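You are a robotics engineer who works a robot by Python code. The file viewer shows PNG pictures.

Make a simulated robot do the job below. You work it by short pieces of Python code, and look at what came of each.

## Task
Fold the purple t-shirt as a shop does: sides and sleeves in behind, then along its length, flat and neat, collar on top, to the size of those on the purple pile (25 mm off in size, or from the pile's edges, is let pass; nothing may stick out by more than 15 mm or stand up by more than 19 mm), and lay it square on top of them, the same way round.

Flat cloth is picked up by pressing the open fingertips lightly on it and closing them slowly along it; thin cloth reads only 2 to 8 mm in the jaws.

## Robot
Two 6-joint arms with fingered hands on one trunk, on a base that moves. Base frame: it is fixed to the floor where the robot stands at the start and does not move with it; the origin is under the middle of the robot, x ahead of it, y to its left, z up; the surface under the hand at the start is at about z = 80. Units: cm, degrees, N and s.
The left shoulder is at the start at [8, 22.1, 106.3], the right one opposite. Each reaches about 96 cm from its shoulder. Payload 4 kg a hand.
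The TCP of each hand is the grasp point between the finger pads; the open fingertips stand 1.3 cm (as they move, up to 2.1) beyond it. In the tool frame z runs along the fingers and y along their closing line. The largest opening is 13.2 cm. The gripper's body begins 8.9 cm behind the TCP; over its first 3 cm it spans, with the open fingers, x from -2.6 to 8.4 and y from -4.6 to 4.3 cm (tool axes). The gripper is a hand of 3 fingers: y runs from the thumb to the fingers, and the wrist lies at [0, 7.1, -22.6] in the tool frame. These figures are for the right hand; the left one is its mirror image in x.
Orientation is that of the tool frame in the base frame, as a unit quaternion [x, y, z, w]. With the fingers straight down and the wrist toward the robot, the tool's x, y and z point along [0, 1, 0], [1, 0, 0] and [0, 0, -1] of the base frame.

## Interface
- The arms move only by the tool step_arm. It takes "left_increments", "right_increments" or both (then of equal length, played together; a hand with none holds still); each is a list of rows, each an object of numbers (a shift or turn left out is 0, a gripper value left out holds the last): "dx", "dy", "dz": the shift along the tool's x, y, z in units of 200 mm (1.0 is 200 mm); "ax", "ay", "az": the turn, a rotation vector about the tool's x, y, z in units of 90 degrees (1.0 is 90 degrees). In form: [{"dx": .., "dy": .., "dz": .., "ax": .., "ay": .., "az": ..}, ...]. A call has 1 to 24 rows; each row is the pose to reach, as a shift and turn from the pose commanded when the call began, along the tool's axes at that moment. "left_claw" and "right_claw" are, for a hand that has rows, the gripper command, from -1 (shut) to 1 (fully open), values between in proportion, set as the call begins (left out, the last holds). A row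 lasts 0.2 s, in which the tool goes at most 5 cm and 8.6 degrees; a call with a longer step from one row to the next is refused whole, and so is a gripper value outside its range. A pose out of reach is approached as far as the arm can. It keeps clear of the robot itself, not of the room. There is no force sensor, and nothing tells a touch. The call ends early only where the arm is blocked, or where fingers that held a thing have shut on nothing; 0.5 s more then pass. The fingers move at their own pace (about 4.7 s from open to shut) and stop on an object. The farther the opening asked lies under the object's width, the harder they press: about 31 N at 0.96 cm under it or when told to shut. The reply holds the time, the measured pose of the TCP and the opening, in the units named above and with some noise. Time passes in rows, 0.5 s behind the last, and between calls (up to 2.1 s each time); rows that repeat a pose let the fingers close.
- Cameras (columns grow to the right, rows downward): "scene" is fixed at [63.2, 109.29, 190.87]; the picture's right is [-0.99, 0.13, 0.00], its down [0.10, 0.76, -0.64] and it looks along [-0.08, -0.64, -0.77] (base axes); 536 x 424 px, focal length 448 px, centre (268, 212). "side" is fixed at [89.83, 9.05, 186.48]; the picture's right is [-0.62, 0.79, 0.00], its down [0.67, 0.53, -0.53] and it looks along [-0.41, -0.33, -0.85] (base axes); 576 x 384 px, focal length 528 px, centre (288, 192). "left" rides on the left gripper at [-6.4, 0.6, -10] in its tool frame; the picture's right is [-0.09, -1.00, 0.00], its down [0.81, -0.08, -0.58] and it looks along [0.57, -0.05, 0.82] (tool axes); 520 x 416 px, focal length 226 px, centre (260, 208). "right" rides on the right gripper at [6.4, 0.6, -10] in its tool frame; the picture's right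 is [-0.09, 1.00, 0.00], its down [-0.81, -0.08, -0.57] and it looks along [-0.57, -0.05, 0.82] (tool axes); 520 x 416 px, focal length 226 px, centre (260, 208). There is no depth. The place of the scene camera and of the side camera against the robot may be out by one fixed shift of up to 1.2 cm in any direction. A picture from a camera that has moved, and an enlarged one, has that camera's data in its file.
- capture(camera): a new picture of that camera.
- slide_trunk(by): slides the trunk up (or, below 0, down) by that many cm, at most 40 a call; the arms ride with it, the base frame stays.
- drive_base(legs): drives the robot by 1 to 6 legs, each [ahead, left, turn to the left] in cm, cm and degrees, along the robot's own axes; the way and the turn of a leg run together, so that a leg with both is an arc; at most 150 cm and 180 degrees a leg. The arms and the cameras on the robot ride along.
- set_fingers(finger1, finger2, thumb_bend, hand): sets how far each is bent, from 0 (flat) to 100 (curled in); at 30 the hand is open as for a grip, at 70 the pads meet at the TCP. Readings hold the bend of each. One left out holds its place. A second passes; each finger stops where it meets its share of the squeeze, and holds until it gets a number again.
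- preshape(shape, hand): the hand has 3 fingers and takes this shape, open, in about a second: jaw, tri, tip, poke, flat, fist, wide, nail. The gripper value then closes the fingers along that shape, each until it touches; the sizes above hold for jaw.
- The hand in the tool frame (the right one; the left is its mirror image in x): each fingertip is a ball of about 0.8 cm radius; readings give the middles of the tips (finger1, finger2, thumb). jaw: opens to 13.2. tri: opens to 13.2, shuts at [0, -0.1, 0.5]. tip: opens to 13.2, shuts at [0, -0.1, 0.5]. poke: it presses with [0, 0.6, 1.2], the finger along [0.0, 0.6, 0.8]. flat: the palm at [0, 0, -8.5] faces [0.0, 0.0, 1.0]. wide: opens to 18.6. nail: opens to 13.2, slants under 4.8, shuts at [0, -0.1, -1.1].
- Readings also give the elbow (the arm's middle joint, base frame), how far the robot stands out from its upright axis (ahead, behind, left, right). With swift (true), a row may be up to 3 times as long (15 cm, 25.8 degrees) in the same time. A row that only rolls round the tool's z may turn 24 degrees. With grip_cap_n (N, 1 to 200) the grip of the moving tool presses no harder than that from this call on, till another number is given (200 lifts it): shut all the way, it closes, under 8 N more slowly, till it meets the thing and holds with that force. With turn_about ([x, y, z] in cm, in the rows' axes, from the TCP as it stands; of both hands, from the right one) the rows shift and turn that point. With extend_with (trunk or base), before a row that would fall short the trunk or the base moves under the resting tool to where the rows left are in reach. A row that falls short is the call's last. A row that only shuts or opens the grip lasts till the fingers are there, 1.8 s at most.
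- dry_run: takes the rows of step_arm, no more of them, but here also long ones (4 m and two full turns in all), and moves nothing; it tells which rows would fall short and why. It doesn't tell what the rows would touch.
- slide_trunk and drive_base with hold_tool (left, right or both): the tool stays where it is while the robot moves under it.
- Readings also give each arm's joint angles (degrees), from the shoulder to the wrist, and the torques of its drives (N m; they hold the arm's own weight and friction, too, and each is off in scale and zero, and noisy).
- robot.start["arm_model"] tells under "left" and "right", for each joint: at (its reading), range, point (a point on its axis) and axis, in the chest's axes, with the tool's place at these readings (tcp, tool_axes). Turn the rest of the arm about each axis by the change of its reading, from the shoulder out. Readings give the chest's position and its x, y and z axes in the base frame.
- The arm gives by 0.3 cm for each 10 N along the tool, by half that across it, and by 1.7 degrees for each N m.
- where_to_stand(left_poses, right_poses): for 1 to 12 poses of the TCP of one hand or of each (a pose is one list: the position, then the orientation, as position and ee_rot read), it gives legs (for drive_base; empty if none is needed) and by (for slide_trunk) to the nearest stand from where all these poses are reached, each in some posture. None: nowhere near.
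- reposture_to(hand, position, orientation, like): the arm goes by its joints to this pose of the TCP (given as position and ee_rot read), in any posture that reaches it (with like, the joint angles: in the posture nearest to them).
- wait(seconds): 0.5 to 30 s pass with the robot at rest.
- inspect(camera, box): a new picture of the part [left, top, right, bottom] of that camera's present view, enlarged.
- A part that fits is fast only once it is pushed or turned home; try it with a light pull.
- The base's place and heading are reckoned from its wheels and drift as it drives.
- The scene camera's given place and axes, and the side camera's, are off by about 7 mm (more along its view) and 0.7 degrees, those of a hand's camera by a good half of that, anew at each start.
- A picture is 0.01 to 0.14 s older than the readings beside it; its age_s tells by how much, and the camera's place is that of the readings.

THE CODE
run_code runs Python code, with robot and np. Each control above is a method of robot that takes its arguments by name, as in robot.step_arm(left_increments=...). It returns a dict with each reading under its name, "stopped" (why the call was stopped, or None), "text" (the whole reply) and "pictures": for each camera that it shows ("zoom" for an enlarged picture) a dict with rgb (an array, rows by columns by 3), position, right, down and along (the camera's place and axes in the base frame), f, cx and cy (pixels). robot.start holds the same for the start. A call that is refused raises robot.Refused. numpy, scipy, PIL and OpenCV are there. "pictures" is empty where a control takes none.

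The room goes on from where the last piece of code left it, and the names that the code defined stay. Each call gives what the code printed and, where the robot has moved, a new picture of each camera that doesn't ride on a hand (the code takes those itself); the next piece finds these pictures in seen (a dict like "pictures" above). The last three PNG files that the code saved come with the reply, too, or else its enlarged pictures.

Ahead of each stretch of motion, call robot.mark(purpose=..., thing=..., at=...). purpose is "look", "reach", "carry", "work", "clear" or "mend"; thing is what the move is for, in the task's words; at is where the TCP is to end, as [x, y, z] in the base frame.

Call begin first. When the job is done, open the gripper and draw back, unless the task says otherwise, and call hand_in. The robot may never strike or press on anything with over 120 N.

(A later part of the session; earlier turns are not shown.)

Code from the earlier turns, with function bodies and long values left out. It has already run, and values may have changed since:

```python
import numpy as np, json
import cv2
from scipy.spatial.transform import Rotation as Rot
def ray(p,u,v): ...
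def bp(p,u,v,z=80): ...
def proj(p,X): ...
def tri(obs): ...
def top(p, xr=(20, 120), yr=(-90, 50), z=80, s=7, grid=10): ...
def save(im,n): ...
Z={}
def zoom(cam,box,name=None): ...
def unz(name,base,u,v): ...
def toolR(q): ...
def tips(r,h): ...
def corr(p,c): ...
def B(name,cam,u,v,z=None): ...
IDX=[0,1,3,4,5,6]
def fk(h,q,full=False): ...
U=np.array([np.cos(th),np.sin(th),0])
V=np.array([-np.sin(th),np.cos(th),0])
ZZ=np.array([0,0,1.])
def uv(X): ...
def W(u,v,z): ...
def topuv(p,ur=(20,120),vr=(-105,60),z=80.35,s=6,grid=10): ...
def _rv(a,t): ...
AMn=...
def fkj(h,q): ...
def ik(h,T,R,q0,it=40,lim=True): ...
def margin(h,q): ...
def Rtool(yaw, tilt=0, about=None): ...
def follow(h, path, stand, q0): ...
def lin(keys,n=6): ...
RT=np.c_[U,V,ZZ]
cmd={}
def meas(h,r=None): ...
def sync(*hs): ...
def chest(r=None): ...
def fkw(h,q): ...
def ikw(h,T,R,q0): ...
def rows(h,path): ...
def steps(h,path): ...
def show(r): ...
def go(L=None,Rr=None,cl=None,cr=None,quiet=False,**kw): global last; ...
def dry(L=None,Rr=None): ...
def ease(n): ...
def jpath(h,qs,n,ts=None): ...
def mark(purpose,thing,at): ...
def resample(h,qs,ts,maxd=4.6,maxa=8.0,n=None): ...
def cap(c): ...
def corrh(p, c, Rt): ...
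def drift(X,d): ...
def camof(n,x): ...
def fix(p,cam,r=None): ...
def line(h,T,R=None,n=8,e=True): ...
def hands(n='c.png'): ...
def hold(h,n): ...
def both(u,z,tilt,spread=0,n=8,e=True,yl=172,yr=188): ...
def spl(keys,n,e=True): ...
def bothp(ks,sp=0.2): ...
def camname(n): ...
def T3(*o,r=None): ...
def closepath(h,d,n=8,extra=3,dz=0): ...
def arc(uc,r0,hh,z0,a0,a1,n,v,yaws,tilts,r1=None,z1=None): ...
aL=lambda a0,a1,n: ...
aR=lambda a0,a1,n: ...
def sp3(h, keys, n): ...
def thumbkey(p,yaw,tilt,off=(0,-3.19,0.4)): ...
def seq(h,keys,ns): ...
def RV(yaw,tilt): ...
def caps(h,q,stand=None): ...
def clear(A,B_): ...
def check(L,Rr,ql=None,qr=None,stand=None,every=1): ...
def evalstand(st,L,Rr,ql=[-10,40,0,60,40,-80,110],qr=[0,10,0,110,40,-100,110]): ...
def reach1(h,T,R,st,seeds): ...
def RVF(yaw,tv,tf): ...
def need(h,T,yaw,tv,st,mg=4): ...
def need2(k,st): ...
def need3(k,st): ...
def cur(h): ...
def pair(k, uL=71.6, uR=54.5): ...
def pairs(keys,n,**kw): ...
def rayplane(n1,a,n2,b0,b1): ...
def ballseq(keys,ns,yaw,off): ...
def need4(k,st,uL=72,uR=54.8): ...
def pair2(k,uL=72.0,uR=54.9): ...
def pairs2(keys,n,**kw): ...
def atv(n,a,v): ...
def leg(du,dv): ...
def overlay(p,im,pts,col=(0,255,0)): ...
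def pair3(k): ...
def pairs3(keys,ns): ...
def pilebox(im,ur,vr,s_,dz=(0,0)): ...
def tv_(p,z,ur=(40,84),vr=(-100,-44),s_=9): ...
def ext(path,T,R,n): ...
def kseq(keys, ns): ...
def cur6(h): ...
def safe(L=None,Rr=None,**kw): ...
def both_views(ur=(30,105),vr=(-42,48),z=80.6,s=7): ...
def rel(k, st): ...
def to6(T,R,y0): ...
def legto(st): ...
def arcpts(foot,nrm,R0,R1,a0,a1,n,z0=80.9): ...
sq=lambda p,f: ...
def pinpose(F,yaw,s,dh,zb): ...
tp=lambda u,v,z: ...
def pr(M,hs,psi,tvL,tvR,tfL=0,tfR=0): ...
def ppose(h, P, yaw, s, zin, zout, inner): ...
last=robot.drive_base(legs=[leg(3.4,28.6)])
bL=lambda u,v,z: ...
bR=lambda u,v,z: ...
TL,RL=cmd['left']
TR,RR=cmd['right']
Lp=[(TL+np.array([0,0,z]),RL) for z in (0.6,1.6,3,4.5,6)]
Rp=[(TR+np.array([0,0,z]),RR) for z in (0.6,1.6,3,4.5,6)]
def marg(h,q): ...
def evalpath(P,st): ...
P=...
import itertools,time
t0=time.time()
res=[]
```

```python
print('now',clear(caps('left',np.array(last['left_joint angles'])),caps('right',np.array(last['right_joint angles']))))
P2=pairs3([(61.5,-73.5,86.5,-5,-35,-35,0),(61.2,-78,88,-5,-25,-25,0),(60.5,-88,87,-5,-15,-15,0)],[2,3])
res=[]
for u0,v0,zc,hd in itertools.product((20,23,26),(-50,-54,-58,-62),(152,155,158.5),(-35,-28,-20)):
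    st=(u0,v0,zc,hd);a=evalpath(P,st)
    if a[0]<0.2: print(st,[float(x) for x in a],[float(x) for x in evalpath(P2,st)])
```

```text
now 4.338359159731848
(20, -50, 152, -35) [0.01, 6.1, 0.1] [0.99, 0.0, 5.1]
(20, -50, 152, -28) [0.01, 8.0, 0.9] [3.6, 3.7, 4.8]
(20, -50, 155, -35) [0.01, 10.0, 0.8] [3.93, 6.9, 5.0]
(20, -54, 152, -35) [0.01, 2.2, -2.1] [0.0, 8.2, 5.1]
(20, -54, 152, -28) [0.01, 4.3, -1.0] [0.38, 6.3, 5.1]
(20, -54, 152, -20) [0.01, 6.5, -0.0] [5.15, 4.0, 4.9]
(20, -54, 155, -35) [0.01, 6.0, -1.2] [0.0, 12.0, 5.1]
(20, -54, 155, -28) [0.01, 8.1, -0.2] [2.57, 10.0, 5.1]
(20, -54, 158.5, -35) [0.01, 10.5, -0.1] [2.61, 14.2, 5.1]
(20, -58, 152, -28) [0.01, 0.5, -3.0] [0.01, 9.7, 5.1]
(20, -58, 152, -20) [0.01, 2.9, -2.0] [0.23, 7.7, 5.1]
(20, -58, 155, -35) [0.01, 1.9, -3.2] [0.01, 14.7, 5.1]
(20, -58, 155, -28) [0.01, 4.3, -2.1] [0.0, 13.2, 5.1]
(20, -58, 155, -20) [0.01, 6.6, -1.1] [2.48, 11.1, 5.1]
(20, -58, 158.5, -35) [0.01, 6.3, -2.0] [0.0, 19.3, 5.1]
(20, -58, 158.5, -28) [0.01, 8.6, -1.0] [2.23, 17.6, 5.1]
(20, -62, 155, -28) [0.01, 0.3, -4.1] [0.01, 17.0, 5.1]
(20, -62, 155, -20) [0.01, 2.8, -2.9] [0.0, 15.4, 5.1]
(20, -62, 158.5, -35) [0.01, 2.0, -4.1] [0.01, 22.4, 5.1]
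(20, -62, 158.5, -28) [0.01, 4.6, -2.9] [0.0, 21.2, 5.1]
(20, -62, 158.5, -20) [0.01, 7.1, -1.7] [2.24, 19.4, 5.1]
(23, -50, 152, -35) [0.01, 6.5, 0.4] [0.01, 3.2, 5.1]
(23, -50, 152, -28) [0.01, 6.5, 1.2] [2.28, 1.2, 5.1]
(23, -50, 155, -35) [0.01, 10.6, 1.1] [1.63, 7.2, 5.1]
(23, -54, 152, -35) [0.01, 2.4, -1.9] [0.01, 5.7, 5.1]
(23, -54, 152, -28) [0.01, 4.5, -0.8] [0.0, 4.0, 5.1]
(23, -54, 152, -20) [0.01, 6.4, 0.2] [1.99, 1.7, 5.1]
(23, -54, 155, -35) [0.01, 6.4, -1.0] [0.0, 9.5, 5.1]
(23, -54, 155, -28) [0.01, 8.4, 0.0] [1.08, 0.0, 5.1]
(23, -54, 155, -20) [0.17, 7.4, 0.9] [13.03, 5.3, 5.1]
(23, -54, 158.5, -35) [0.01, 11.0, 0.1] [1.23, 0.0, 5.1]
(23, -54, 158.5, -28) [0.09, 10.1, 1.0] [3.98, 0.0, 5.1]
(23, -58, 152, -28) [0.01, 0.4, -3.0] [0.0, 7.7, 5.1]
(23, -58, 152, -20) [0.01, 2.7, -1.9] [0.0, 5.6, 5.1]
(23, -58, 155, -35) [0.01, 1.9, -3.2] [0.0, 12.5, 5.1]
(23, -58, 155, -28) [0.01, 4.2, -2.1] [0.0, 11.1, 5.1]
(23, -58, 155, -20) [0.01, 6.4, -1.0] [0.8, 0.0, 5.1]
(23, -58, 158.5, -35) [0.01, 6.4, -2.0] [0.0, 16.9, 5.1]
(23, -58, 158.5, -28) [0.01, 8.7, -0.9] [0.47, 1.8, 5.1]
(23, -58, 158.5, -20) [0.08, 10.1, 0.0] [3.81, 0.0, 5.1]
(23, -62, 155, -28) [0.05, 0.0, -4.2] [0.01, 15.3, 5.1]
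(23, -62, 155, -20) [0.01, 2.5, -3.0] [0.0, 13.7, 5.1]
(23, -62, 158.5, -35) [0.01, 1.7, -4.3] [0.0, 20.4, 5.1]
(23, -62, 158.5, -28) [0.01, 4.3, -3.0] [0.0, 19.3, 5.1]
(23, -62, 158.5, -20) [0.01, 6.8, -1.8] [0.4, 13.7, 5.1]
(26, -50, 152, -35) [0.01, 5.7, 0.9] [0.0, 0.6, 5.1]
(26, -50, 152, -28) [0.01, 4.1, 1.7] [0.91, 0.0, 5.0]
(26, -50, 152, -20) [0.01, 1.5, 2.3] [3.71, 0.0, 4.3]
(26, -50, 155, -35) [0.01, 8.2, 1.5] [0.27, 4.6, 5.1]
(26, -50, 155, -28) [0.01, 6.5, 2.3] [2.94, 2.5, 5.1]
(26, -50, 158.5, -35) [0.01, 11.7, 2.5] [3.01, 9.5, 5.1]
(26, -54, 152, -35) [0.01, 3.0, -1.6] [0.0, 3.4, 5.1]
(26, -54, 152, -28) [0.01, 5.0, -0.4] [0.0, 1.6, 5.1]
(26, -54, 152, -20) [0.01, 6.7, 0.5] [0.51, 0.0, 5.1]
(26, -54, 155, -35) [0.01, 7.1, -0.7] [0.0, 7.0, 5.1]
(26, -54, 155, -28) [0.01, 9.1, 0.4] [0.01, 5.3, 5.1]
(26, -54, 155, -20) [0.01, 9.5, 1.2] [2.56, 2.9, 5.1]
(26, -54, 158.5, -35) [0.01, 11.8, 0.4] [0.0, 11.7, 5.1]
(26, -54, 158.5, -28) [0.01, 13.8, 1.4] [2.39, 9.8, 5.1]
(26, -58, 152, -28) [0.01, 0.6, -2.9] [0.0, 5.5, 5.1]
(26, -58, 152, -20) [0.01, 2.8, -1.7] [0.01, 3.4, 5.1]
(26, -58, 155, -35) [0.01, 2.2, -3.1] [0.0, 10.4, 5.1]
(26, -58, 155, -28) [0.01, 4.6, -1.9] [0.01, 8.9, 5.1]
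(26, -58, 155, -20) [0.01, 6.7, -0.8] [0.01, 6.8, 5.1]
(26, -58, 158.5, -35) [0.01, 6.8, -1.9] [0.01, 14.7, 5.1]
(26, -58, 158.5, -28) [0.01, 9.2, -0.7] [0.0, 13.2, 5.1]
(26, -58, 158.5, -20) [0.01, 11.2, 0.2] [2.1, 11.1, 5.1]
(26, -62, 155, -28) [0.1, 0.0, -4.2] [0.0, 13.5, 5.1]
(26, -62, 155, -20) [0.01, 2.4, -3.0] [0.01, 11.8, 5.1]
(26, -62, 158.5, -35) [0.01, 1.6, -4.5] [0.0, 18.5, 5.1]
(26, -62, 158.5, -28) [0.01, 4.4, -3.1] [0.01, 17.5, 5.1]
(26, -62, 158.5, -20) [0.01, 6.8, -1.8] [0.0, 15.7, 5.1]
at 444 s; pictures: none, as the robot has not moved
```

```python
mark('carry','purple t-shirt to the pile',(79.9,2.4,108))
last=robot.slide_trunk(by=6);sync();show(last)
a=cur6('left');b=cur6('right');print(np.round(a,1),np.round(b,1))
HS=(a[0]-b[0])/2;M=(np.array(a[:3])+np.array(b[:3]))/2;psi0=np.degrees(np.arctan2(a[1]-b[1],a[0]-b[0]))
print(HS,M,psi0)
P=pairs3([(M[0],M[1],M[2],-0.7,a[4],b[4],0),(M[0],M[1],100,-0.7,3,6,0),(M[0],M[1],108,-0.7,3,6,0)],[4,6])
check(P['L'],P['Rr'],every=3)
r=safe(**P)
H=hands()
zoom('scene',[150,60,290,180],'sc3')
```

```text
t 445.4 stopped None chest [ 26.4  -1.4 156.2] [24.71, -8.0, -25.0]
left [79.98  2.65 93.72] err [0. 0. 0.] 0.0 gap 2.13 bend [67.0, 67.0, 65.0] tips [[-1.2, 1.48, 0.44], [1.13, 1.48, 0.35], [0.01, -0.98, -0.08]] 
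   q [-0.8, 7.4, 0.0, 83.2, 42.2, -83.8, 97.8] tq [0.0, 12.69, 0.44, 7.06, 0.59, 0.32, -0.12]
right [61.64  2.83 93.52] err [0. 0. 0.] 0.0 gap 1.77 bend [73.0, 72.0, 59.0] tips [[1.26, 0.24, 0.45], [-1.22, 0.39, 0.26], [0.0, -2.32, 0.19]] 
   q [-46.3, 0.8, 0.0, 92.3, 27.4, -73.1, 123.8] tq [-0.12, 7.84, 0.25, 6.21, 0.28, 0.09, 0.22]
[80.   2.7 93.7 88.9  2.7 -0.1] [ 61.6   2.8  93.5 268.9   6.4  -0.2]
9.168308709474939 [70.8067224   2.74253776 93.62      ] -0.5715609580626376
[80.   2.6 95.3] [ -1.   7.  86.  42. -85. 100.] 0.0 [-46.   1.  95.  27. -76. 125.] 0.0 clr 4.3 elb [ 46.  17. 119.] [ 34. -22. 119.]
[ 80.    2.6 100. ] [ -1.   7.  93.  42. -91. 105.] 0.0 [-46.   1. 102.  27. -83. 128.] 0.0 clr 3.8 elb [ 46.  17. 119.] [ 34. -22. 119.]
[ 80.    2.6 104.2] [ -1.   8.  99.  43. -96. 109.] 0.0 [-46.   3. 108.  27. -89. 131.] 0.0 clr 2.9 elb [ 47.  17. 120.] [ 35. -21. 119.]
[ 80.    2.6 108. ] [  -1.   10.  104.   43. -101.  114.] 0.0 [-46.   4. 113.  27. -95. 134.] 0.0 clr 2.0 elb [ 48.  17. 120.] [ 35. -21. 119.]
t 448.2 stopped None chest [ 26.4  -1.3 156.1] [24.71, -8.0, -25.0]
left [ 79.91   2.66 108.06] err [-0.06  0.02  0.06] 0.2 gap 2.11 bend [67.0, 67.0, 65.0] tips [[-1.2, 1.45, 0.43], [1.13, 1.48, 0.35], [0.01, -0.98, -0.08]] 
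   q [-0.7, 9.4, 0.0, 104.8, 43.2, -100.9, 113.9] tq [-0.31, 13.57, -0.47, 6.79, 0.7, 0.32, 0.05]
right [ 61.61   2.79 108.07] err [-0.03 -0.06  0.07] 0.4 gap 1.77 bend [72.0, 72.0, 59.0] tips [[1.26, 0.24, 0.45], [-1.22, 0.39, 0.26], [0.0, -2.32, 0.19]] 
   q [-46.3, 4.2, 0.0, 113.2, 26.4, -95.0, 134.3] tq [0.0, 8.21, -0.03, 6.19, 0.37, -0.03, 0.25]
at 449 s; pictures: scene, side, c.png, sc3.png
```

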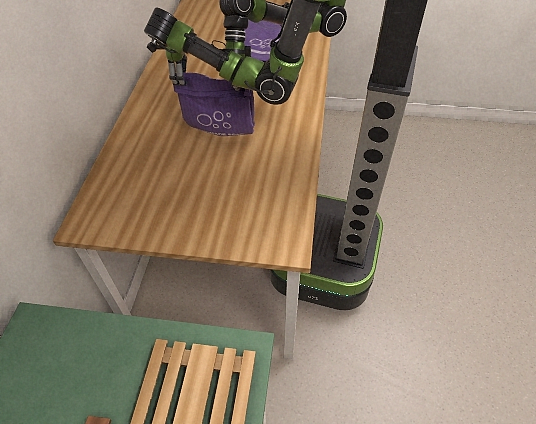

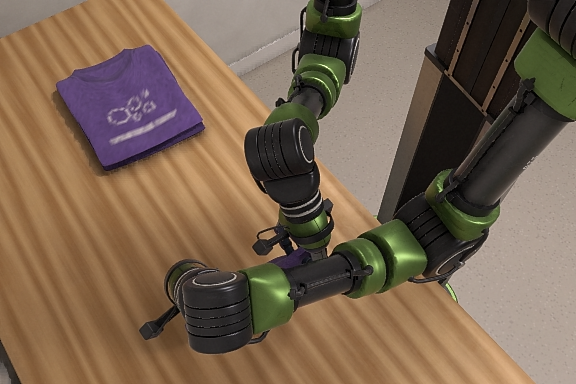

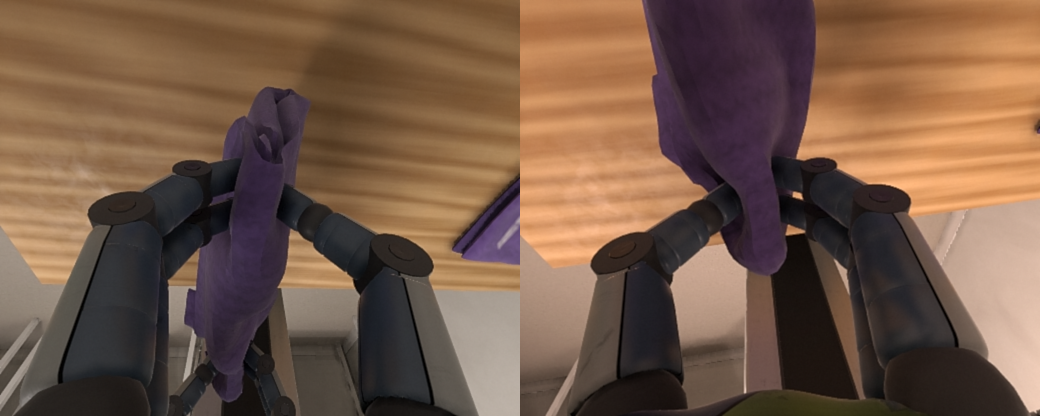

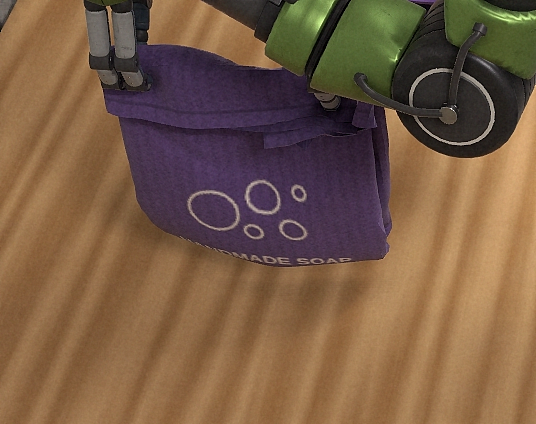

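```python
def frontuv(p,v0,ur=(50,90),zr=(76,114),s=14,psi=0,uc=70):
    Hh=int((zr[1]-zr[0])*s);Wd=int((ur[1]-ur[0])*s)
    zs=zr[1]-np.arange(Hh)/s;us=ur[1]-np.arange(Wd)/s
    vs=v0+(us-uc)*np.tan(np.radians(psi))
    X=us[None,:,None]*U+vs[None,:,None]*V+zs[:,None,None]*ZZ
    q=proj(p,X).astype(np.float32)
    im=cv2.remap(np.ascontiguousarray(p['rgb']),q[...,0]-0.5,q[...,1]-0.5,cv2.INTER_CUBIC);ov=im.copy()
    for a in range(int(np.ceil(zr[0]/5)*5),int(zr[1])+1,5):
        r_=int(round((zr[1]-a)*s));cv2.line(ov,(0,r_),(Wd,r_),(255,255,255),1);cv2.putText(im,str(a),(2,r_-2),0,0.4,(255,255,0),1)
    for a in range(int(np.ceil(ur[0]/5)*5),int(ur[1])+1,5):
        c=int(round((ur[1]-a)*s));cv2.line(ov,(c,0),(c,Hh),(255,255,255),1);cv2.putText(im,str(a),(c+2,12),0,0.4,(255,255,0),1)
    return cv2.addWeighted(im,0.75,ov,0.25,0)
zoom('scene',[165,65,275,150],'sc3')
save(frontuv(fix(Z['sc3'],'scene'),2.7),'t.png')
zoom('left',[200,60,340,180],'l1')
```

```text
at 450 s; pictures: sc3.png, t.png, l1.png
```

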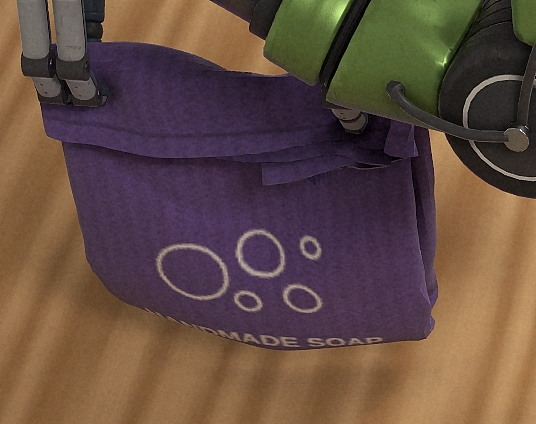

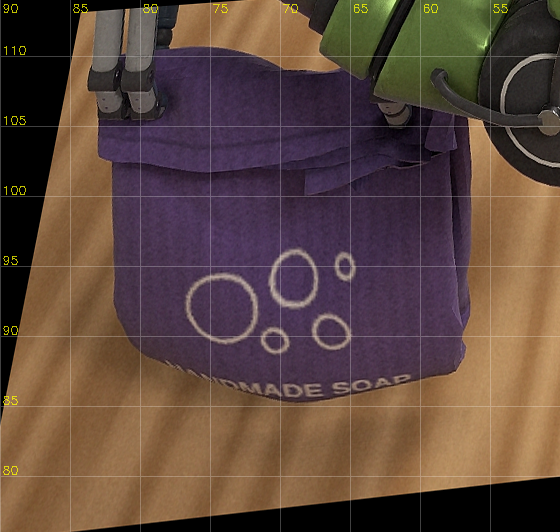

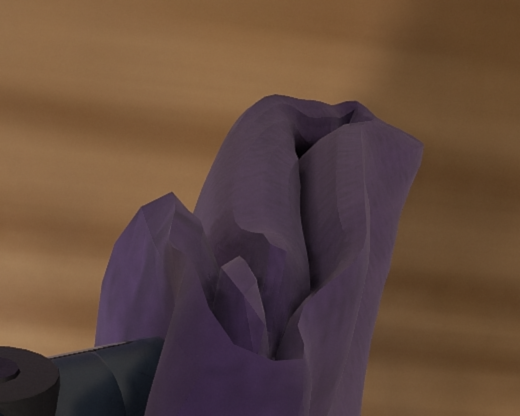

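```python
for a in [(275,95),(350,103),(420,145),(305,150)]:
    o,d=ray(fix(Z['l1'],'left'),*a);o=RT.T@o;d=RT.T@d
    print(a,[np.round(o+d*(z-o[2])/d[2],1) for z in (84,86,88,90,93)])
for a in [(88,265),(105,290),(135,308),(200,337),(280,350),(425,337),(436,320)]:
    o,d=ray(fix(Z['sc3'],'scene'),*a);o=RT.T@o;d=RT.T@d
    print(a,[np.round(o+d*(v-o[1])/d[1],1) for v in (-2,0,2,4)])
zoom('side',[200,200,360,320],'sd2')
zoom('right',[100,0,340,200],'r1')
```

```text
(275, 95) [array([82.4, -0.3, 84. ]), array([82.7, -0.1, 86. ]), array([82.9,  0.2, 88. ]), array([83.1,  0.4, 90. ]), array([83.5,  0.8, 93. ])]
(350, 103) [array([82.4, -3.3, 84. ]), array([82.6, -2.9, 86. ]), array([82.8, -2.4, 88. ]), array([83.1, -2. , 90. ]), array([83.4, -1.4, 93. ])]
(420, 145) [array([81.1, -6.4, 84. ]), array([81.4, -5.8, 86. ]), array([81.7, -5.2, 88. ]), array([82. , -4.6, 90. ]), array([82.5, -3.7, 93. ])]
(305, 150) [array([80.6, -1.8, 84. ]), array([80.9, -1.4, 86. ]), array([81.2, -1.1, 88. ]), array([81.6, -0.8, 90. ]), array([82.1, -0.3, 93. ])]
(88, 265) [array([83.8, -2. , 87.9]), array([83. ,  0. , 89.6]), array([82.2,  2. , 91.3]), array([81.4,  4. , 93. ])]
(105, 290) [array([82.8, -2. , 85.6]), array([82. ,  0. , 87.3]), array([81.3,  2. , 89.1]), array([80.5,  4. , 90.8])]
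(135, 308) [array([80.7, -2. , 84.1]), array([80. , -0. , 85.8]), array([79.2,  2. , 87.6]), array([78.5,  4. , 89.3])]
(200, 337) [array([76. , -2. , 81.7]), array([75.3,  0. , 83.5]), array([74.6,  2. , 85.3]), array([74. ,  4. , 87.1])]
(280, 350) [array([69.8, -2. , 81.1]), array([69.2, -0. , 82.9]), array([68.6,  2. , 84.7]), array([68.1,  4. , 86.5])]
(425, 337) [array([58.4, -2. , 83.5]), array([58.1, -0. , 85.3]), array([57.7,  2. , 87. ]), array([57.3,  4. , 88.8])]
(436, 320) [array([57.5, -2. , 85.3]), array([57.2,  0. , 87. ]), array([56.8,  2. , 88.7]), array([56.4,  4. , 90.5])]
at 450 s; pictures: sd2.png, r1.png
```

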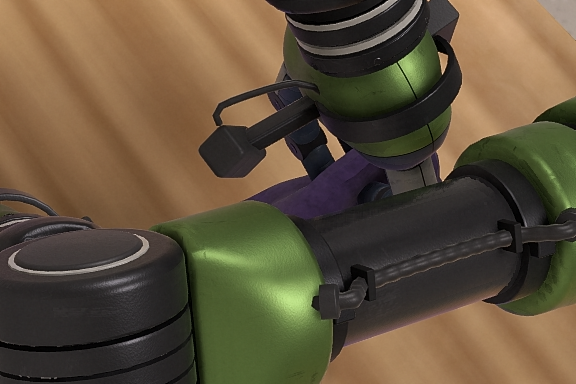

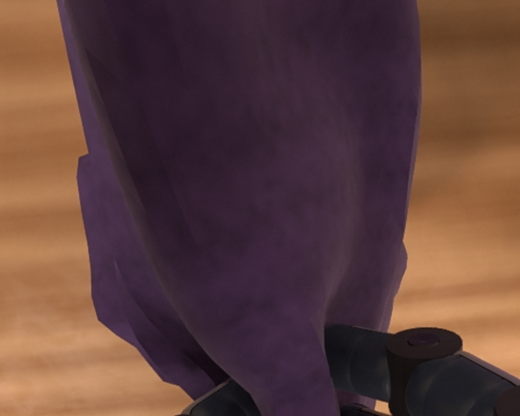

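```python
KEYS=[(65.1,-45.5,107.5,-4.7,3,6,0),(64.75,-50,106.3,-4.7,0,2,0),(64.3,-55.5,104.5,-4.7,-6,-5,0),(64.0,-59,102,-4.7,-12,-11,0),(63.6,-65.3,96,-4.7,-22,-21,0),(63.2,-70.5,90,-4.7,-31,-30,0),(63.0,-73,86.7,-4.7,-35,-35,0)]
P=pairs3(KEYS,[1,1,1,1,1,1])
P2=pairs3([(63,-73,86.5,-5,-35,-35,0),(62.6,-78,88,-5,-25,-25,0),(62,-88,87,-5,-15,-15,0)],[2,3])
for u0,v0,zc,hd in itertools.product((22,25,28),(-50,-53,-56,-59),(156.1,),(-35,-28,-20,-12)):
    st=(u0,v0,zc,hd);a=evalpath(P,st)
    if a[0]<0.2 and a[2]>-1.5: print(st,[float(x) for x in a],[float(x) for x in evalpath(P2,st)])
```

```text
(22, -50, 156.1, -35) [0.01, 11.6, 1.1] [3.53, 11.0, 4.7]
(22, -53, 156.1, -35) [0.01, 8.5, -0.3] [1.02, 0.0, 5.1]
(22, -53, 156.1, -28) [0.01, 10.6, 0.6] [3.76, 10.4, 4.7]
(22, -56, 156.1, -28) [0.01, 7.6, -0.7] [1.87, 7.6, 5.1]
(22, -59, 156.1, -20) [0.01, 7.0, -1.1] [2.26, 13.1, 5.1]
(25, -50, 156.1, -35) [0.01, 11.3, 1.4] [2.28, 8.3, 5.1]
(25, -53, 156.1, -35) [0.01, 9.0, -0.1] [0.0, 9.9, 5.1]
(25, -53, 156.1, -28) [0.01, 11.0, 0.9] [2.44, 7.9, 5.1]
(25, -56, 156.1, -28) [0.01, 7.8, -0.6] [0.01, 10.2, 5.1]
(25, -56, 156.1, -20) [0.01, 9.9, 0.3] [3.67, 4.8, 4.9]
(25, -59, 156.1, -20) [0.01, 6.9, -1.1] [0.58, 7.4, 5.1]
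(25, -59, 156.1, -12) [0.01, 8.8, -0.2] [5.86, 8.5, 4.9]
(28, -50, 156.1, -35) [0.01, 8.9, 1.9] [1.03, 0.0, 5.1]
(28, -50, 156.1, -28) [0.01, 7.3, 2.6] [3.8, 0.0, 5.1]
(28, -53, 156.1, -35) [0.01, 9.9, 0.3] [0.01, 7.4, 5.1]
(28, -53, 156.1, -28) [0.01, 11.0, 1.2] [2.25, 5.5, 5.1]
(28, -53, 156.1, -20) [0.01, 8.8, 1.9] [3.51, 3.0, 4.7]
(28, -56, 156.1, -28) [0.01, 8.4, -0.4] [0.01, 8.0, 5.1]
(28, -56, 156.1, -20) [0.01, 10.3, 0.6] [1.25, 0.0, 5.1]
(28, -56, 156.1, -12) [0.01, 10.5, 1.2] [4.96, 2.8, 4.7]
(28, -59, 156.1, -20) [0.01, 7.1, -1.0] [0.0, 8.9, 5.1]
(28, -59, 156.1, -12) [0.01, 8.8, -0.1] [1.78, 6.1, 5.1]
at 450 s; pictures: none, as the robot has not moved
```

```python
def relp(P,st):
    o,Rc=chest();hd=np.degrees(np.arctan2(Rc[1,0],Rc[0,0]));Rz=Rot.from_euler('z',hd-st[3],degrees=True).as_matrix()
    f=lambda T,R:(o+Rz@(np.array(T)-np.array(st[:3])),Rz@R)
    return dict(L=[f(*x) for x in P['L']],Rr=[f(*x) for x in P['Rr']])
ST=(27,-55,156.1,-26)
P=pairs3([KEYS[0]]+KEYS+[(62.6,-78,88,-5,-25,-25,0),(62,-86,87,-5,-15,-15,0)],[1,1,1,1,1,1,1,1,1])
Q=relp(P,ST)
print(Q['L'][0][0],Q['Rr'][0][0])
check(Q['L'],Q['Rr'])
r=robot.dry_run(left_increments=rows('left',Q['L']),right_increments=rows('right',Q['Rr']));print(r['text'])
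```

```text
[ 69.52346432  19.92415122 107.52      ] [ 51.52881696  16.39935267 107.52      ]
[ 69.5  19.9 107.5] [  27.   -8.  123.   47. -112.  104.] 0.0 [-69.  10. 105.  22. -89. 142.] 0.0 clr -3.0 elb [ 37.  19. 118.] [ 35. -16. 120.]
[ 70.4  15.5 106.3] [  17.   -8.  122.   42. -105.  109.] 0.0 [-62.   3. 111.  28. -87. 136.] 0.0 clr 0.3 elb [ 36.  19. 118.] [ 33. -20. 119.]
[ 71.5  10.1 104.5] [  3.  -6. 118.  32. -98. 117.] 0.0 [-52.  -6. 115.  38. -84. 125.] 0.0 clr 3.8 elb [ 38.  19. 118.] [ 30. -25. 118.]
[ 72.1   6.6 102. ] [ -6.  -3. 112.  25. -94. 123.] 0.0 [-43. -11. 114.  47. -83. 114.] 0.0 clr 5.1 elb [ 39.  18. 118.] [ 27. -26. 119.]
[73.5  0.5 96. ] [-19.   5.  92.  14. -85. 131.] 0.0 [-24. -14. 103.  61. -87.  91.] 0.0 clr 5.1 elb [ 44.  16. 119.] [ 25. -26. 119.]
[74.5 -4.7 90. ] [-27.  16.  66.   6. -76. 138.] 0.0 [ -9.  -9.  84.  67. -96.  72.] 0.0 clr 5.1 elb [ 49.  10. 121.] [ 28. -24. 119.]
[75.  -7.1 86.7] [-31.  25.  46.   3. -67. 141.] 0.0 [  -2.   -4.   70.   68. -101.   61.] 0.0 clr 5.1 elb [ 53.   6. 124.] [ 31. -25. 118.]
[ 76.  -12.1  88. ] [-31.  25.  50.  10. -64. 139.] 0.0 [   2.   -6.   80.   59. -103.   65.] 0.0 clr 5.1 elb [ 52.   6. 124.] [ 30. -24. 118.]
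[ 77.6 -19.9  87. ] [-34.  36.  31.  20. -47. 134.] 0.0 [   9.   -4.   81.   47. -106.   61.] 0.0 clr 5.1 elb [ 56.   2. 128.] [ 31. -25. 118.]
left hand would fall short: row 2 (row 2: the arm would meet the other arm; short by 0.7 cm and 0.0 degrees; no clear posture reaches the last pose from here; it does with the base 10.0 cm ahead and 0.0 to the left; with extend_with the robot looks for a place from which the rows are in reach)
right hand would fall short: row 1 (row 1: the arm would meet the other arm; short by 9.4 cm and 7.0 degrees; another posture of the arm reaches the last pose; with extend_with the robot looks for a place from which the rows are in reach)
left fingertips at the last pose, as now bent (base frame): [[71.3, -37.7, 87.2], [68.9, -37.4, 87.3], [69.9, -40.1, 86.9]]
right fingertips at the last pose, as now bent (base frame): [[52.8, -38.0, 86.8], [50.4, -37.9, 86.8], [51.8, -35.4, 87.6]]
at 450 s; pictures: scene, side
```

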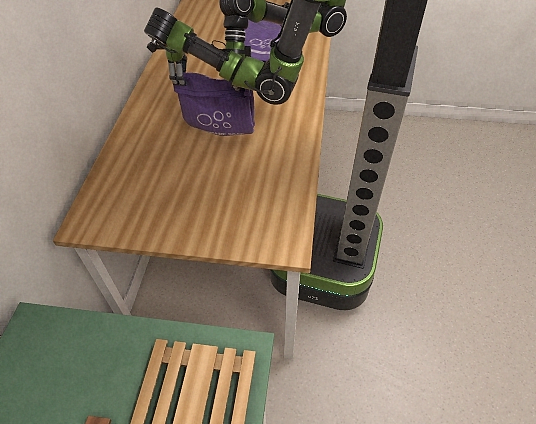

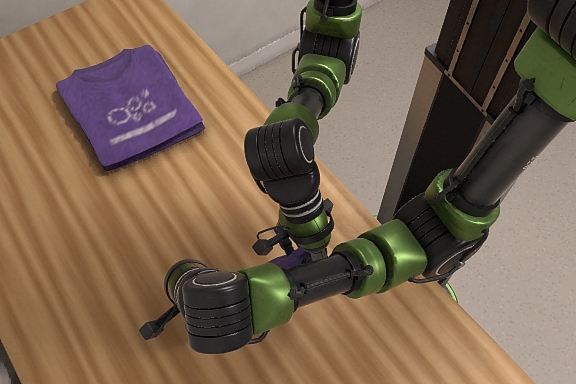

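```python
ST=(27,-55.5,156.1,-26)
KEYS=[(64.4,-55.5,105.8,-4.7,-2,0,0),(64.05,-60,102,-4.7,-10,-8,0),(63.55,-66.2,96,-4.7,-20,-19,0),(63.15,-71.1,90,-4.7,-31,-30,0),(63.0,-72.8,86.7,-4.7,-35,-35,0)]
P=pairs3([KEYS[0]]+KEYS+[(62.6,-78,88,-5,-25,-25,0),(62,-86,87,-5,-15,-15,0)],[1]*7)
Q=relp(P,ST)
L0=line('left',*Q['L'][0],4);R0=line('right',*Q['Rr'][0],4)
check(L0+Q['L'][1:],R0+Q['Rr'][1:])
r=robot.dry_run(left_increments=rows('left',L0+Q['L'][1:]),right_increments=rows('right',R0+Q['Rr'][1:]));print(r['text'])
```

```text
[ 78.2   4.2 107.6] [   1.    6.  108.   42. -101.  115.] 0.0 [-48.   3. 114.  28. -94. 133.] 0.0 clr 2.2 elb [ 46.  18. 119.] [ 35. -21. 119.]
[ 75.7   6.6 106.9] [   2.    1.  113.   40. -100.  116.] 0.0 [-50.   0. 115.  30. -92. 132.] 0.0 clr 2.5 elb [ 43.  18. 119.] [ 33. -22. 119.]
[ 73.2   9.  106.3] [   5.   -3.  117.   38. -100.  116.] 0.0 [-53.  -2. 116.  31. -90. 131.] 0.0 clr 2.7 elb [ 40.  19. 118.] [ 32. -23. 119.]
[ 71.4  10.6 105.8] [   6.   -7.  120.   37. -100.  116.] 0.0 [-55.  -3. 116.  32. -88. 130.] 0.0 clr 2.9 elb [ 37.  19. 118.] [ 31. -23. 118.]
[ 72.3   6.2 102. ] [ -6.  -4. 112.  26. -93. 122.] 0.0 [-44. -10. 114.  44. -84. 116.] 0.0 clr 5.0 elb [ 39.  19. 118.] [ 28. -26. 119.]
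[73.5  0.1 96. ] [-19.   4.  93.  15. -84. 130.] 0.0 [-25. -14. 104.  59. -87.  92.] 0.0 clr 5.1 elb [ 44.  16. 119.] [ 25. -26. 119.]
[74.5 -4.8 90. ] [-28.  16.  66.   6. -76. 138.] 0.0 [ -9.  -9.  84.  67. -96.  72.] 0.0 clr 5.1 elb [ 49.  10. 121.] [ 28. -24. 119.]
[74.8 -6.4 86.7] [-30.  24.  48.   3. -68. 140.] 0.0 [  -3.   -5.   71.   69. -100.   62.] 0.0 clr 5.1 elb [ 52.   7. 123.] [ 31. -25. 118.]
[ 75.8 -11.6  88. ] [-31.  24.  52.  10. -64. 138.] 0.0 [   1.   -7.   81.   59. -102.   66.] 0.0 clr 5.1 elb [ 52.   7. 124.] [ 30. -24. 118.]
[ 77.4 -19.5  87. ] [-33.  34.  34.  19. -49. 134.] 0.0 [   9.   -4.   81.   48. -105.   61.] 0.0 clr 5.1 elb [ 55.   2. 127.] [ 31. -25. 118.]
every row is in reach
left fingertips at the last pose, as now bent (base frame): [[71.3, -37.2, 87.2], [68.9, -36.9, 87.3], [69.9, -39.6, 86.9]]
right fingertips at the last pose, as now bent (base frame): [[52.8, -37.5, 86.8], [50.4, -37.4, 86.8], [51.8, -34.9, 87.6]]
at 450 s; pictures: scene, side
```

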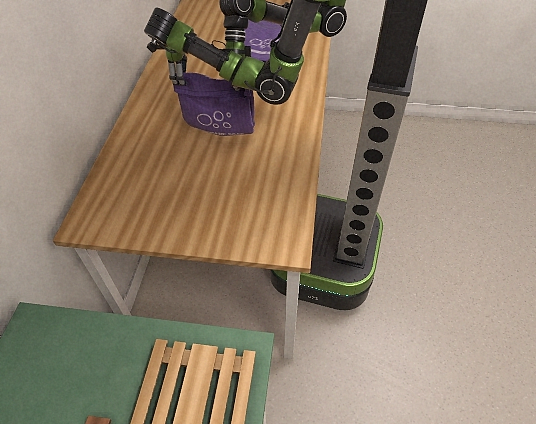

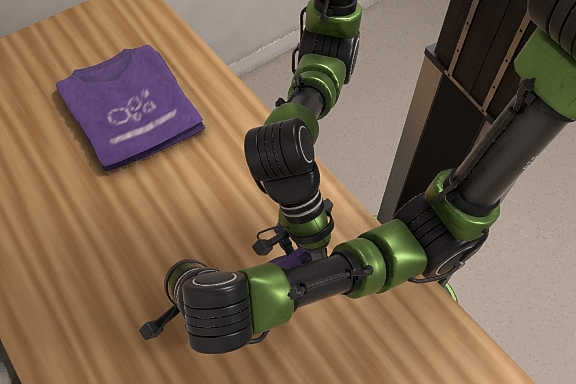

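```python
mark('carry','purple t-shirt to the pile',(74.5,-45.5,105.8))
L0=line('left',*Q['L'][0],8);R0=line('right',*Q['Rr'][0],8)
r=safe(L=L0,Rr=R0)
if r is not None and not r['stopped']:
    lg=legto((27.9,-44.5,156.1,-26));print(lg)
    last=robot.drive_base(legs=[lg]);sync();show(last);print(last['stopped'])
    print(np.round(cur6('left'),1),np.round(cur6('right'),1),chest()[0])
H=hands()
zoom('scene',[190,0,320,100],'sc3');zoom('side',[30,20,270,200],'sd2')
```

```text
t 451.8 stopped None chest [ 26.3  -1.3 156.1] [24.71, -8.0, -25.0]
left [ 71.43  10.59 105.91] err [-0.    0.    0.09] 0.4 gap 2.0 bend [67.0, 67.0, 65.0] tips [[-1.2, 1.45, 0.43], [1.13, 1.48, 0.35], [0.01, -0.98, -0.08]] 
   q [6.4, -6.9, 0.0, 120.6, 37.3, -99.7, 115.7] tq [-0.07, 7.63, 0.32, 6.41, 0.35, 0.39, 0.08]
right [ 53.44   7.02 105.87] err [-0.   -0.05  0.05] 0.3 gap 1.77 bend [73.0, 73.0, 58.0] tips [[1.26, 0.24, 0.45], [-1.22, 0.39, 0.26], [0.0, -2.32, 0.19]] 
   q [-55.3, -2.9, 0.0, 116.2, 32.0, -88.4, 130.6] tq [-0.79, 6.96, -0.24, 5.85, 0.5, 0.21, 0.15]
[15.012746496164375, -40.66232834296495, -15.782795802427293]
t 455.2 stopped None chest [ 27.9 -45.2 156.1] [15.53, -50.73, -41.2]
left [ 74.56 -46.25 105.91] err [0. 0. 0.] 0.0 gap 1.9 bend [67.0, 67.0, 66.0] tips [[-1.22, 1.49, 0.4], [1.15, 1.52, 0.37], [0.0, -1.09, 0.0]] 
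   q [6.3, -6.7, 0.0, 120.5, 37.3, -99.7, 116.0] tq [0.41, 7.13, -0.09, 6.46, 0.53, 0.29, -0.1]
right [ 56.18 -44.61 105.9 ] err [0. 0. 0.] 0.0 gap 1.77 bend [73.0, 73.0, 58.0] tips [[1.26, 0.24, 0.45], [-1.22, 0.39, 0.26], [0.0, -2.32, 0.19]] 
   q [-55.4, -2.9, 0.0, 116.2, 32.1, -88.7, 130.3] tq [-0.15, 5.81, -0.37, 6.38, 0.38, 0.31, 0.28]
None
[ 74.6 -46.3 105.9  84.8  -1.8   0.3] [ 56.2 -44.6 105.9 265.2   0.2  -0.1] [ 27.87594101 -45.17493567 156.12      ]
at 456 s; pictures: scene, side, c.png, sc3.png, sd2.png
```

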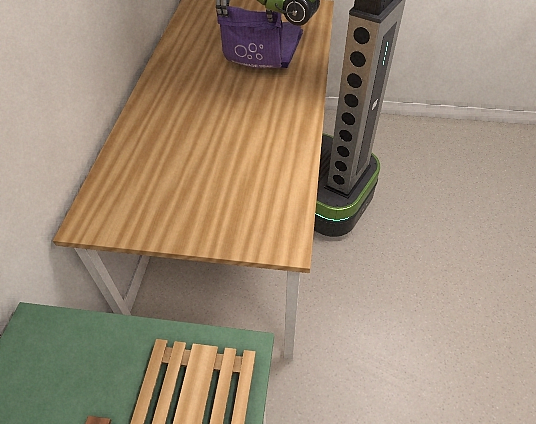

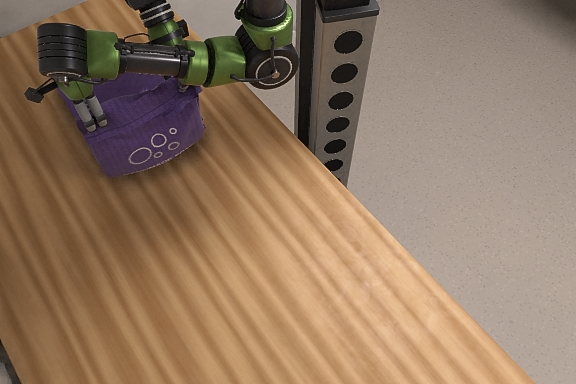

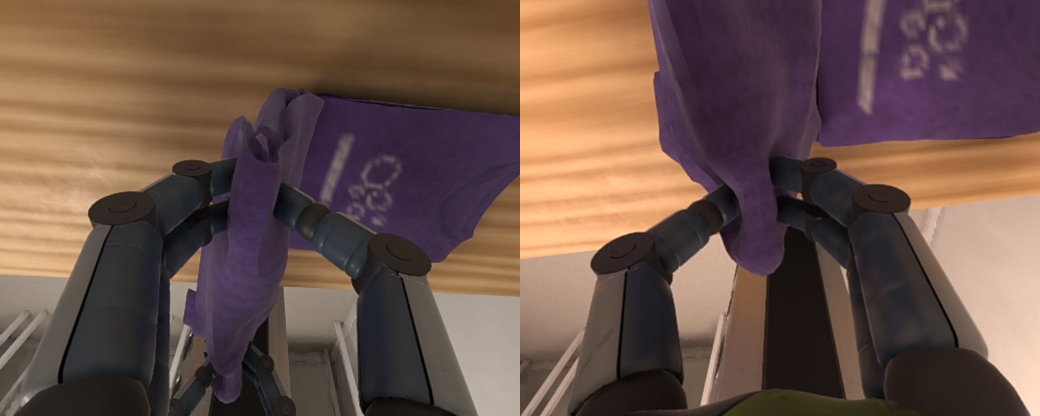

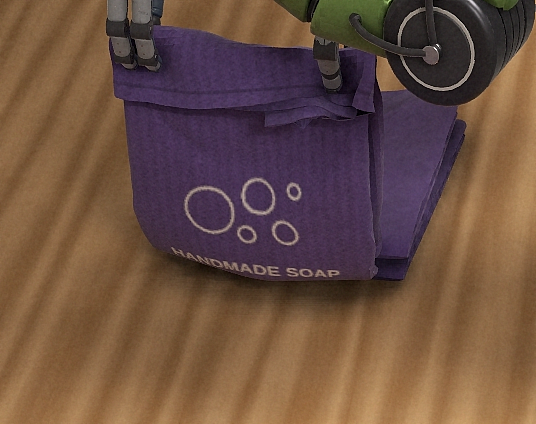

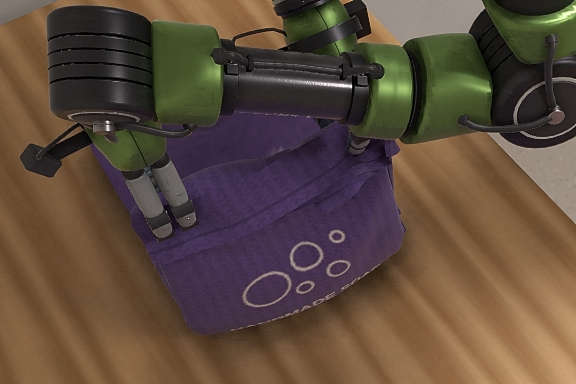

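```python
a=tv_(fix(H['left'],'left'),83.2,ur=(40,86),vr=(-92,-40),s_=10);b=tv_(fix(H['right'],'right'),83.2,ur=(40,86),vr=(-92,-40),s_=10)
save(np.hstack([a,b]),'t.png')
save(frontuv(fix(Z['sc3'],'scene'),-45.4,ur=(44,84),psi=-5.2,uc=65.4),'f.png')
print(T3(('sc3',200,208),('sd2',268,289)),T3(('sc3',293,190),('sd2',338,237)),T3(('sc3',285,232),('sd2',338,268)))
print(T3(('sc3',173,251),('sd2',233,330)))
```

```text
(array([ 69.82, -42.25,  92.22]), array([0.38, 0.38])) (array([ 60.75, -42.3 ,  94.47]), array([0.02, 0.02])) (array([ 61.69, -42.35,  89.79]), array([0.04, 0.04]))
(array([ 74.05, -45.83,  84.64]), array([0.04, 0.04]))
at 456 s; pictures: t.png, f.png
```

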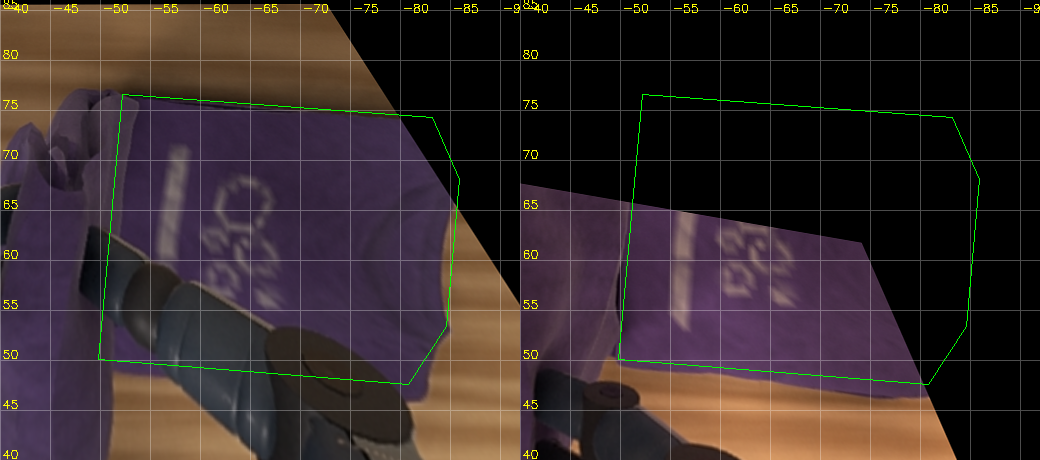

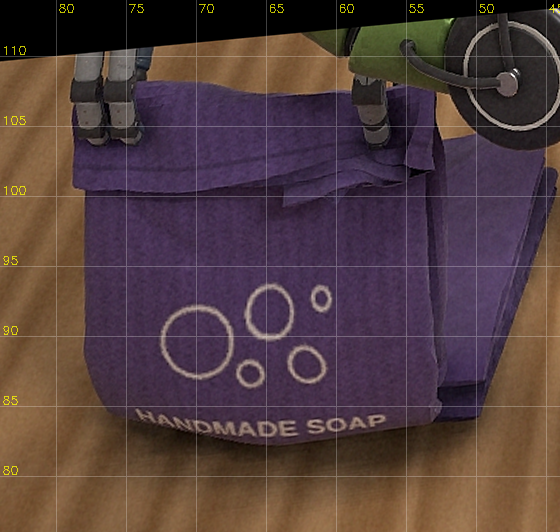

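```python
mark('carry','purple t-shirt onto the pile',(72.8,-56.3,104.8))
d=np.array([-0.9,-1.0,-1.1])
r=safe(L=line('left',cmd['left'][0]+d,cmd['left'][1],2),Rr=line('right',cmd['right'][0]+d,cmd['right'][1],2),quiet=True)
o=chest()[0];lg=leg(-0.75,-9.0);print(lg)
last=robot.drive_base(legs=[lg]);sync();show(last);print(last['stopped'])
print(np.round(cur6('left'),1),np.round(cur6('right'),1),chest()[0])
H=hands()
zoom('scene',[190,0,320,100],'sc3');zoom('side',[30,20,270,200],'sd2')
```

```text
[3.3299327924847884, -8.394882226543412, 0]
t 459.2 stopped None chest [ 27.2 -53.8 156.1] [12.22, -58.76, -41.0]
left [ 72.88 -55.93 104.82] err [0. 0. 0.] 0.0 gap 1.9 bend [67.0, 67.0, 66.0] tips [[-1.22, 1.49, 0.4], [1.15, 1.52, 0.37], [0.0, -1.09, 0.0]] 
   q [4.1, -8.0, 0.0, 119.9, 36.5, -97.0, 116.4] tq [0.45, 7.82, 0.13, 6.22, 0.54, 0.48, 0.02]
right [ 54.53 -54.3  104.81] err [0. 0. 0.] 0.0 gap 1.77 bend [73.0, 73.0, 58.0] tips [[1.26, 0.24, 0.45], [-1.22, 0.39, 0.26], [0.0, -2.32, 0.19]] 
   q [-54.7, -5.3, 0.0, 116.8, 32.4, -87.5, 128.8] tq [0.57, 5.97, 0.0, 5.37, 0.41, 0.12, 0.26]
None
[ 72.9 -55.9 104.8  84.9  -1.6   0.2] [ 54.5 -54.3 104.8 265.4   0.4  -0.1] [ 27.16547223 -53.77678048 156.12      ]
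at 460 s; pictures: scene, side, c.png, sc3.png, sd2.png
```

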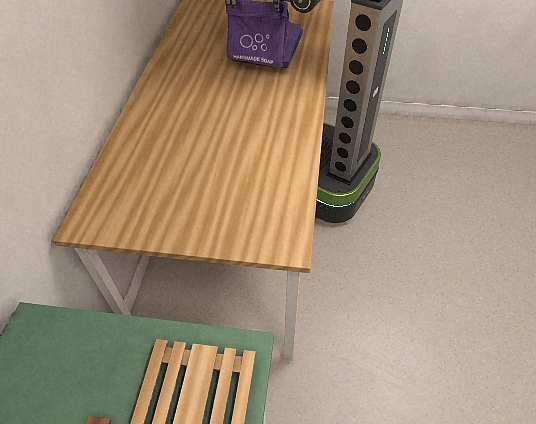

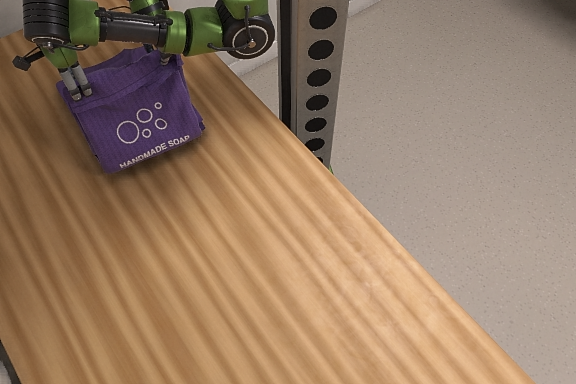

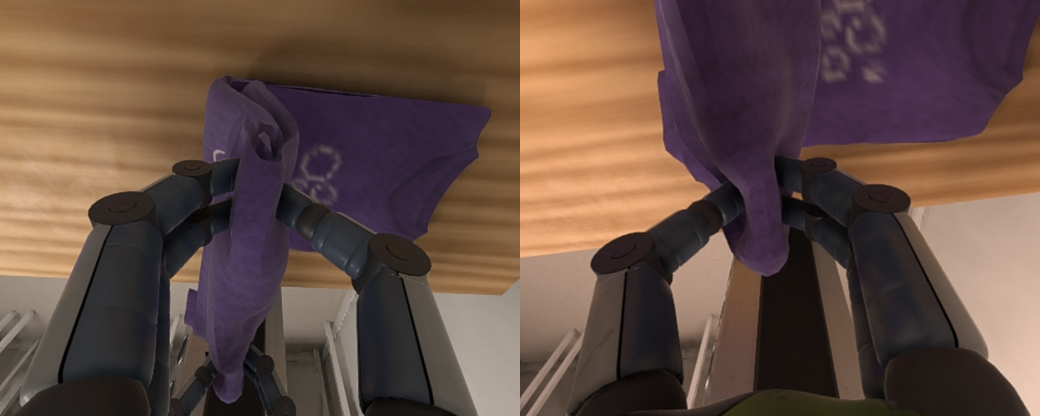

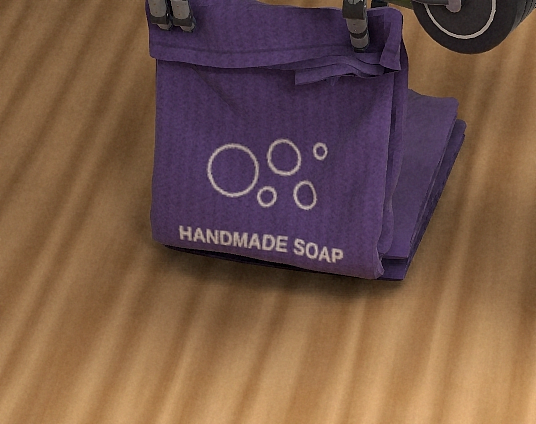

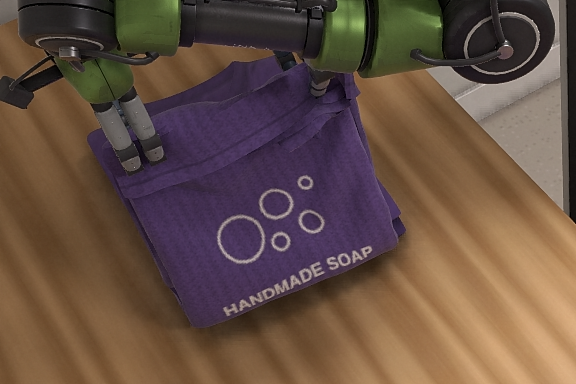

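```python
print('far',T3(('sc3',156,243),('sd2',195,325)),'near',T3(('sc3',379,278),('sd2',396,245)))
print('H',T3(('sc3',180,233),('sd2',226,311)),'P',T3(('sc3',340,256),('sd2',370,251)))
a=tv_(fix(H['left'],'left'),83.2,ur=(40,86),vr=(-92,-40),s_=10);b=tv_(fix(H['right'],'right'),83.2,ur=(40,86),vr=(-92,-40),s_=10)
save(np.hstack([a,b]),'t.png')
zoom('left',[180,50,330,170],'l1')
```

```text
far (array([ 76.92, -50.64,  82.41]), array([0.09, 0.09])) near (array([ 52.69, -46.74,  82.37]), array([0.1, 0.1]))
H (array([ 73.59, -47.82,  85.55]), array([0.07, 0.07])) P (array([ 56.55, -45.39,  85.56]), array([0.04, 0.04]))
at 460 s; pictures: t.png, l1.png
```

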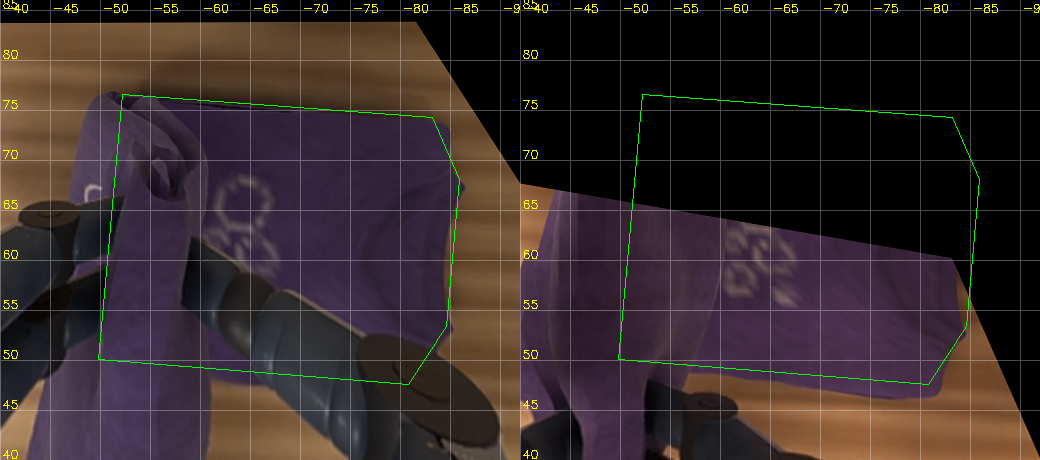

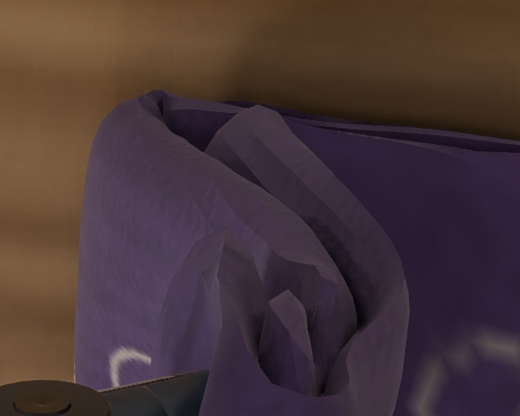

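```python
a=cur6('left');b=cur6('right');M=(np.array(a[:3])+np.array(b[:3]))/2;psi0=np.degrees(np.arctan2(a[1]-b[1],a[0]-b[0]));HS=np.hypot(a[0]-b[0],a[1]-b[1])/2;print(M,psi0,HS)
mark('carry','purple t-shirt onto the pile',(71.5,-70.8,90))
P=pairs3([(M[0],M[1],M[2],psi0,a[4],b[4],0),(63.15,-59.8,101.7,-4.8,-10,-8,0),(62.65,-65.6,96,-4.7,-20,-19,0),(62.3,-70.0,90.3,-4.7,-30,-29,0)],[5,5,5])
check(P['L'],P['Rr'],every=4)
r=safe(**P)
H=hands()
zoom('scene',[190,0,320,100],'sc3');zoom('side',[30,20,270,200],'sd2')
```

```text
[ 63.7056326  -55.11316743 104.815     ] -5.073115971455523 9.207901498169932
[ 72.8 -56.8 104.4] [  2.  -7. 118.  35. -96. 118.] 0.0 [-52.  -7. 117.  34. -87. 127.] 0.0 clr 4.4 elb [ 43. -37. 118.] [ 24. -77. 118.]
[ 72.3 -60.6 101.7] [ -9.  -4. 111.  26. -91. 124.] 0.0 [-42. -12. 116.  45. -85. 114.] 0.0 clr 5.1 elb [ 45. -38. 118.] [ 20. -78. 119.]
[ 71.9 -65.3  97.2] [-19.   2.  97.  17. -85. 131.] 0.0 [-27. -15. 108.  57. -87.  95.] 0.0 clr 5.1 elb [ 48. -41. 119.] [ 18. -77. 119.]
[ 71.6 -69.2  92.6] [-26.  10.  79.  10. -79. 136.] 0.0 [-13. -13.  95.  64. -94.  79.] 0.0 clr 5.1 elb [ 50. -46. 120.] [ 20. -76. 119.]
[ 71.5 -70.8  90.3] [-28.  15.  68.   7. -76. 139.] 0.0 [ -8. -11.  87.  66. -97.  72.] 0.0 clr 5.1 elb [ 52. -49. 121.] [ 21. -76. 119.]
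t 463.9 stopped None chest [ 27.1 -54.2 156.1] [12.22, -58.76, -41.0]
left [ 71.55 -70.83  90.21] err [ 0.07 -0.08 -0.09] 0.2 gap 1.74 bend [66.0, 66.0, 66.0] tips [[-1.16, 1.52, 0.48], [1.19, 1.54, 0.35], [0.0, -0.95, -0.01]] 
   q [-28.3, 14.7, 0.0, 69.1, 6.4, -76.2, 138.8] tq [0.2, 13.96, 0.26, 6.46, -0.02, 0.21, -0.12]
right [ 53.06 -69.48  90.31] err [-0.07 -0.23  0.01] 0.3 gap 1.66 bend [73.0, 73.0, 59.0] tips [[1.21, 0.03, 0.32], [-1.25, 0.1, 0.16], [0.03, -2.54, 0.39]] 
   q [-7.8, -11.3, 0.0, 87.3, 66.3, -97.2, 71.9] tq [-0.49, 2.54, 0.57, 5.08, 0.64, -0.6, 0.15]
at 465 s; pictures: scene, side, c.png, sc3.png, sd2.png
```

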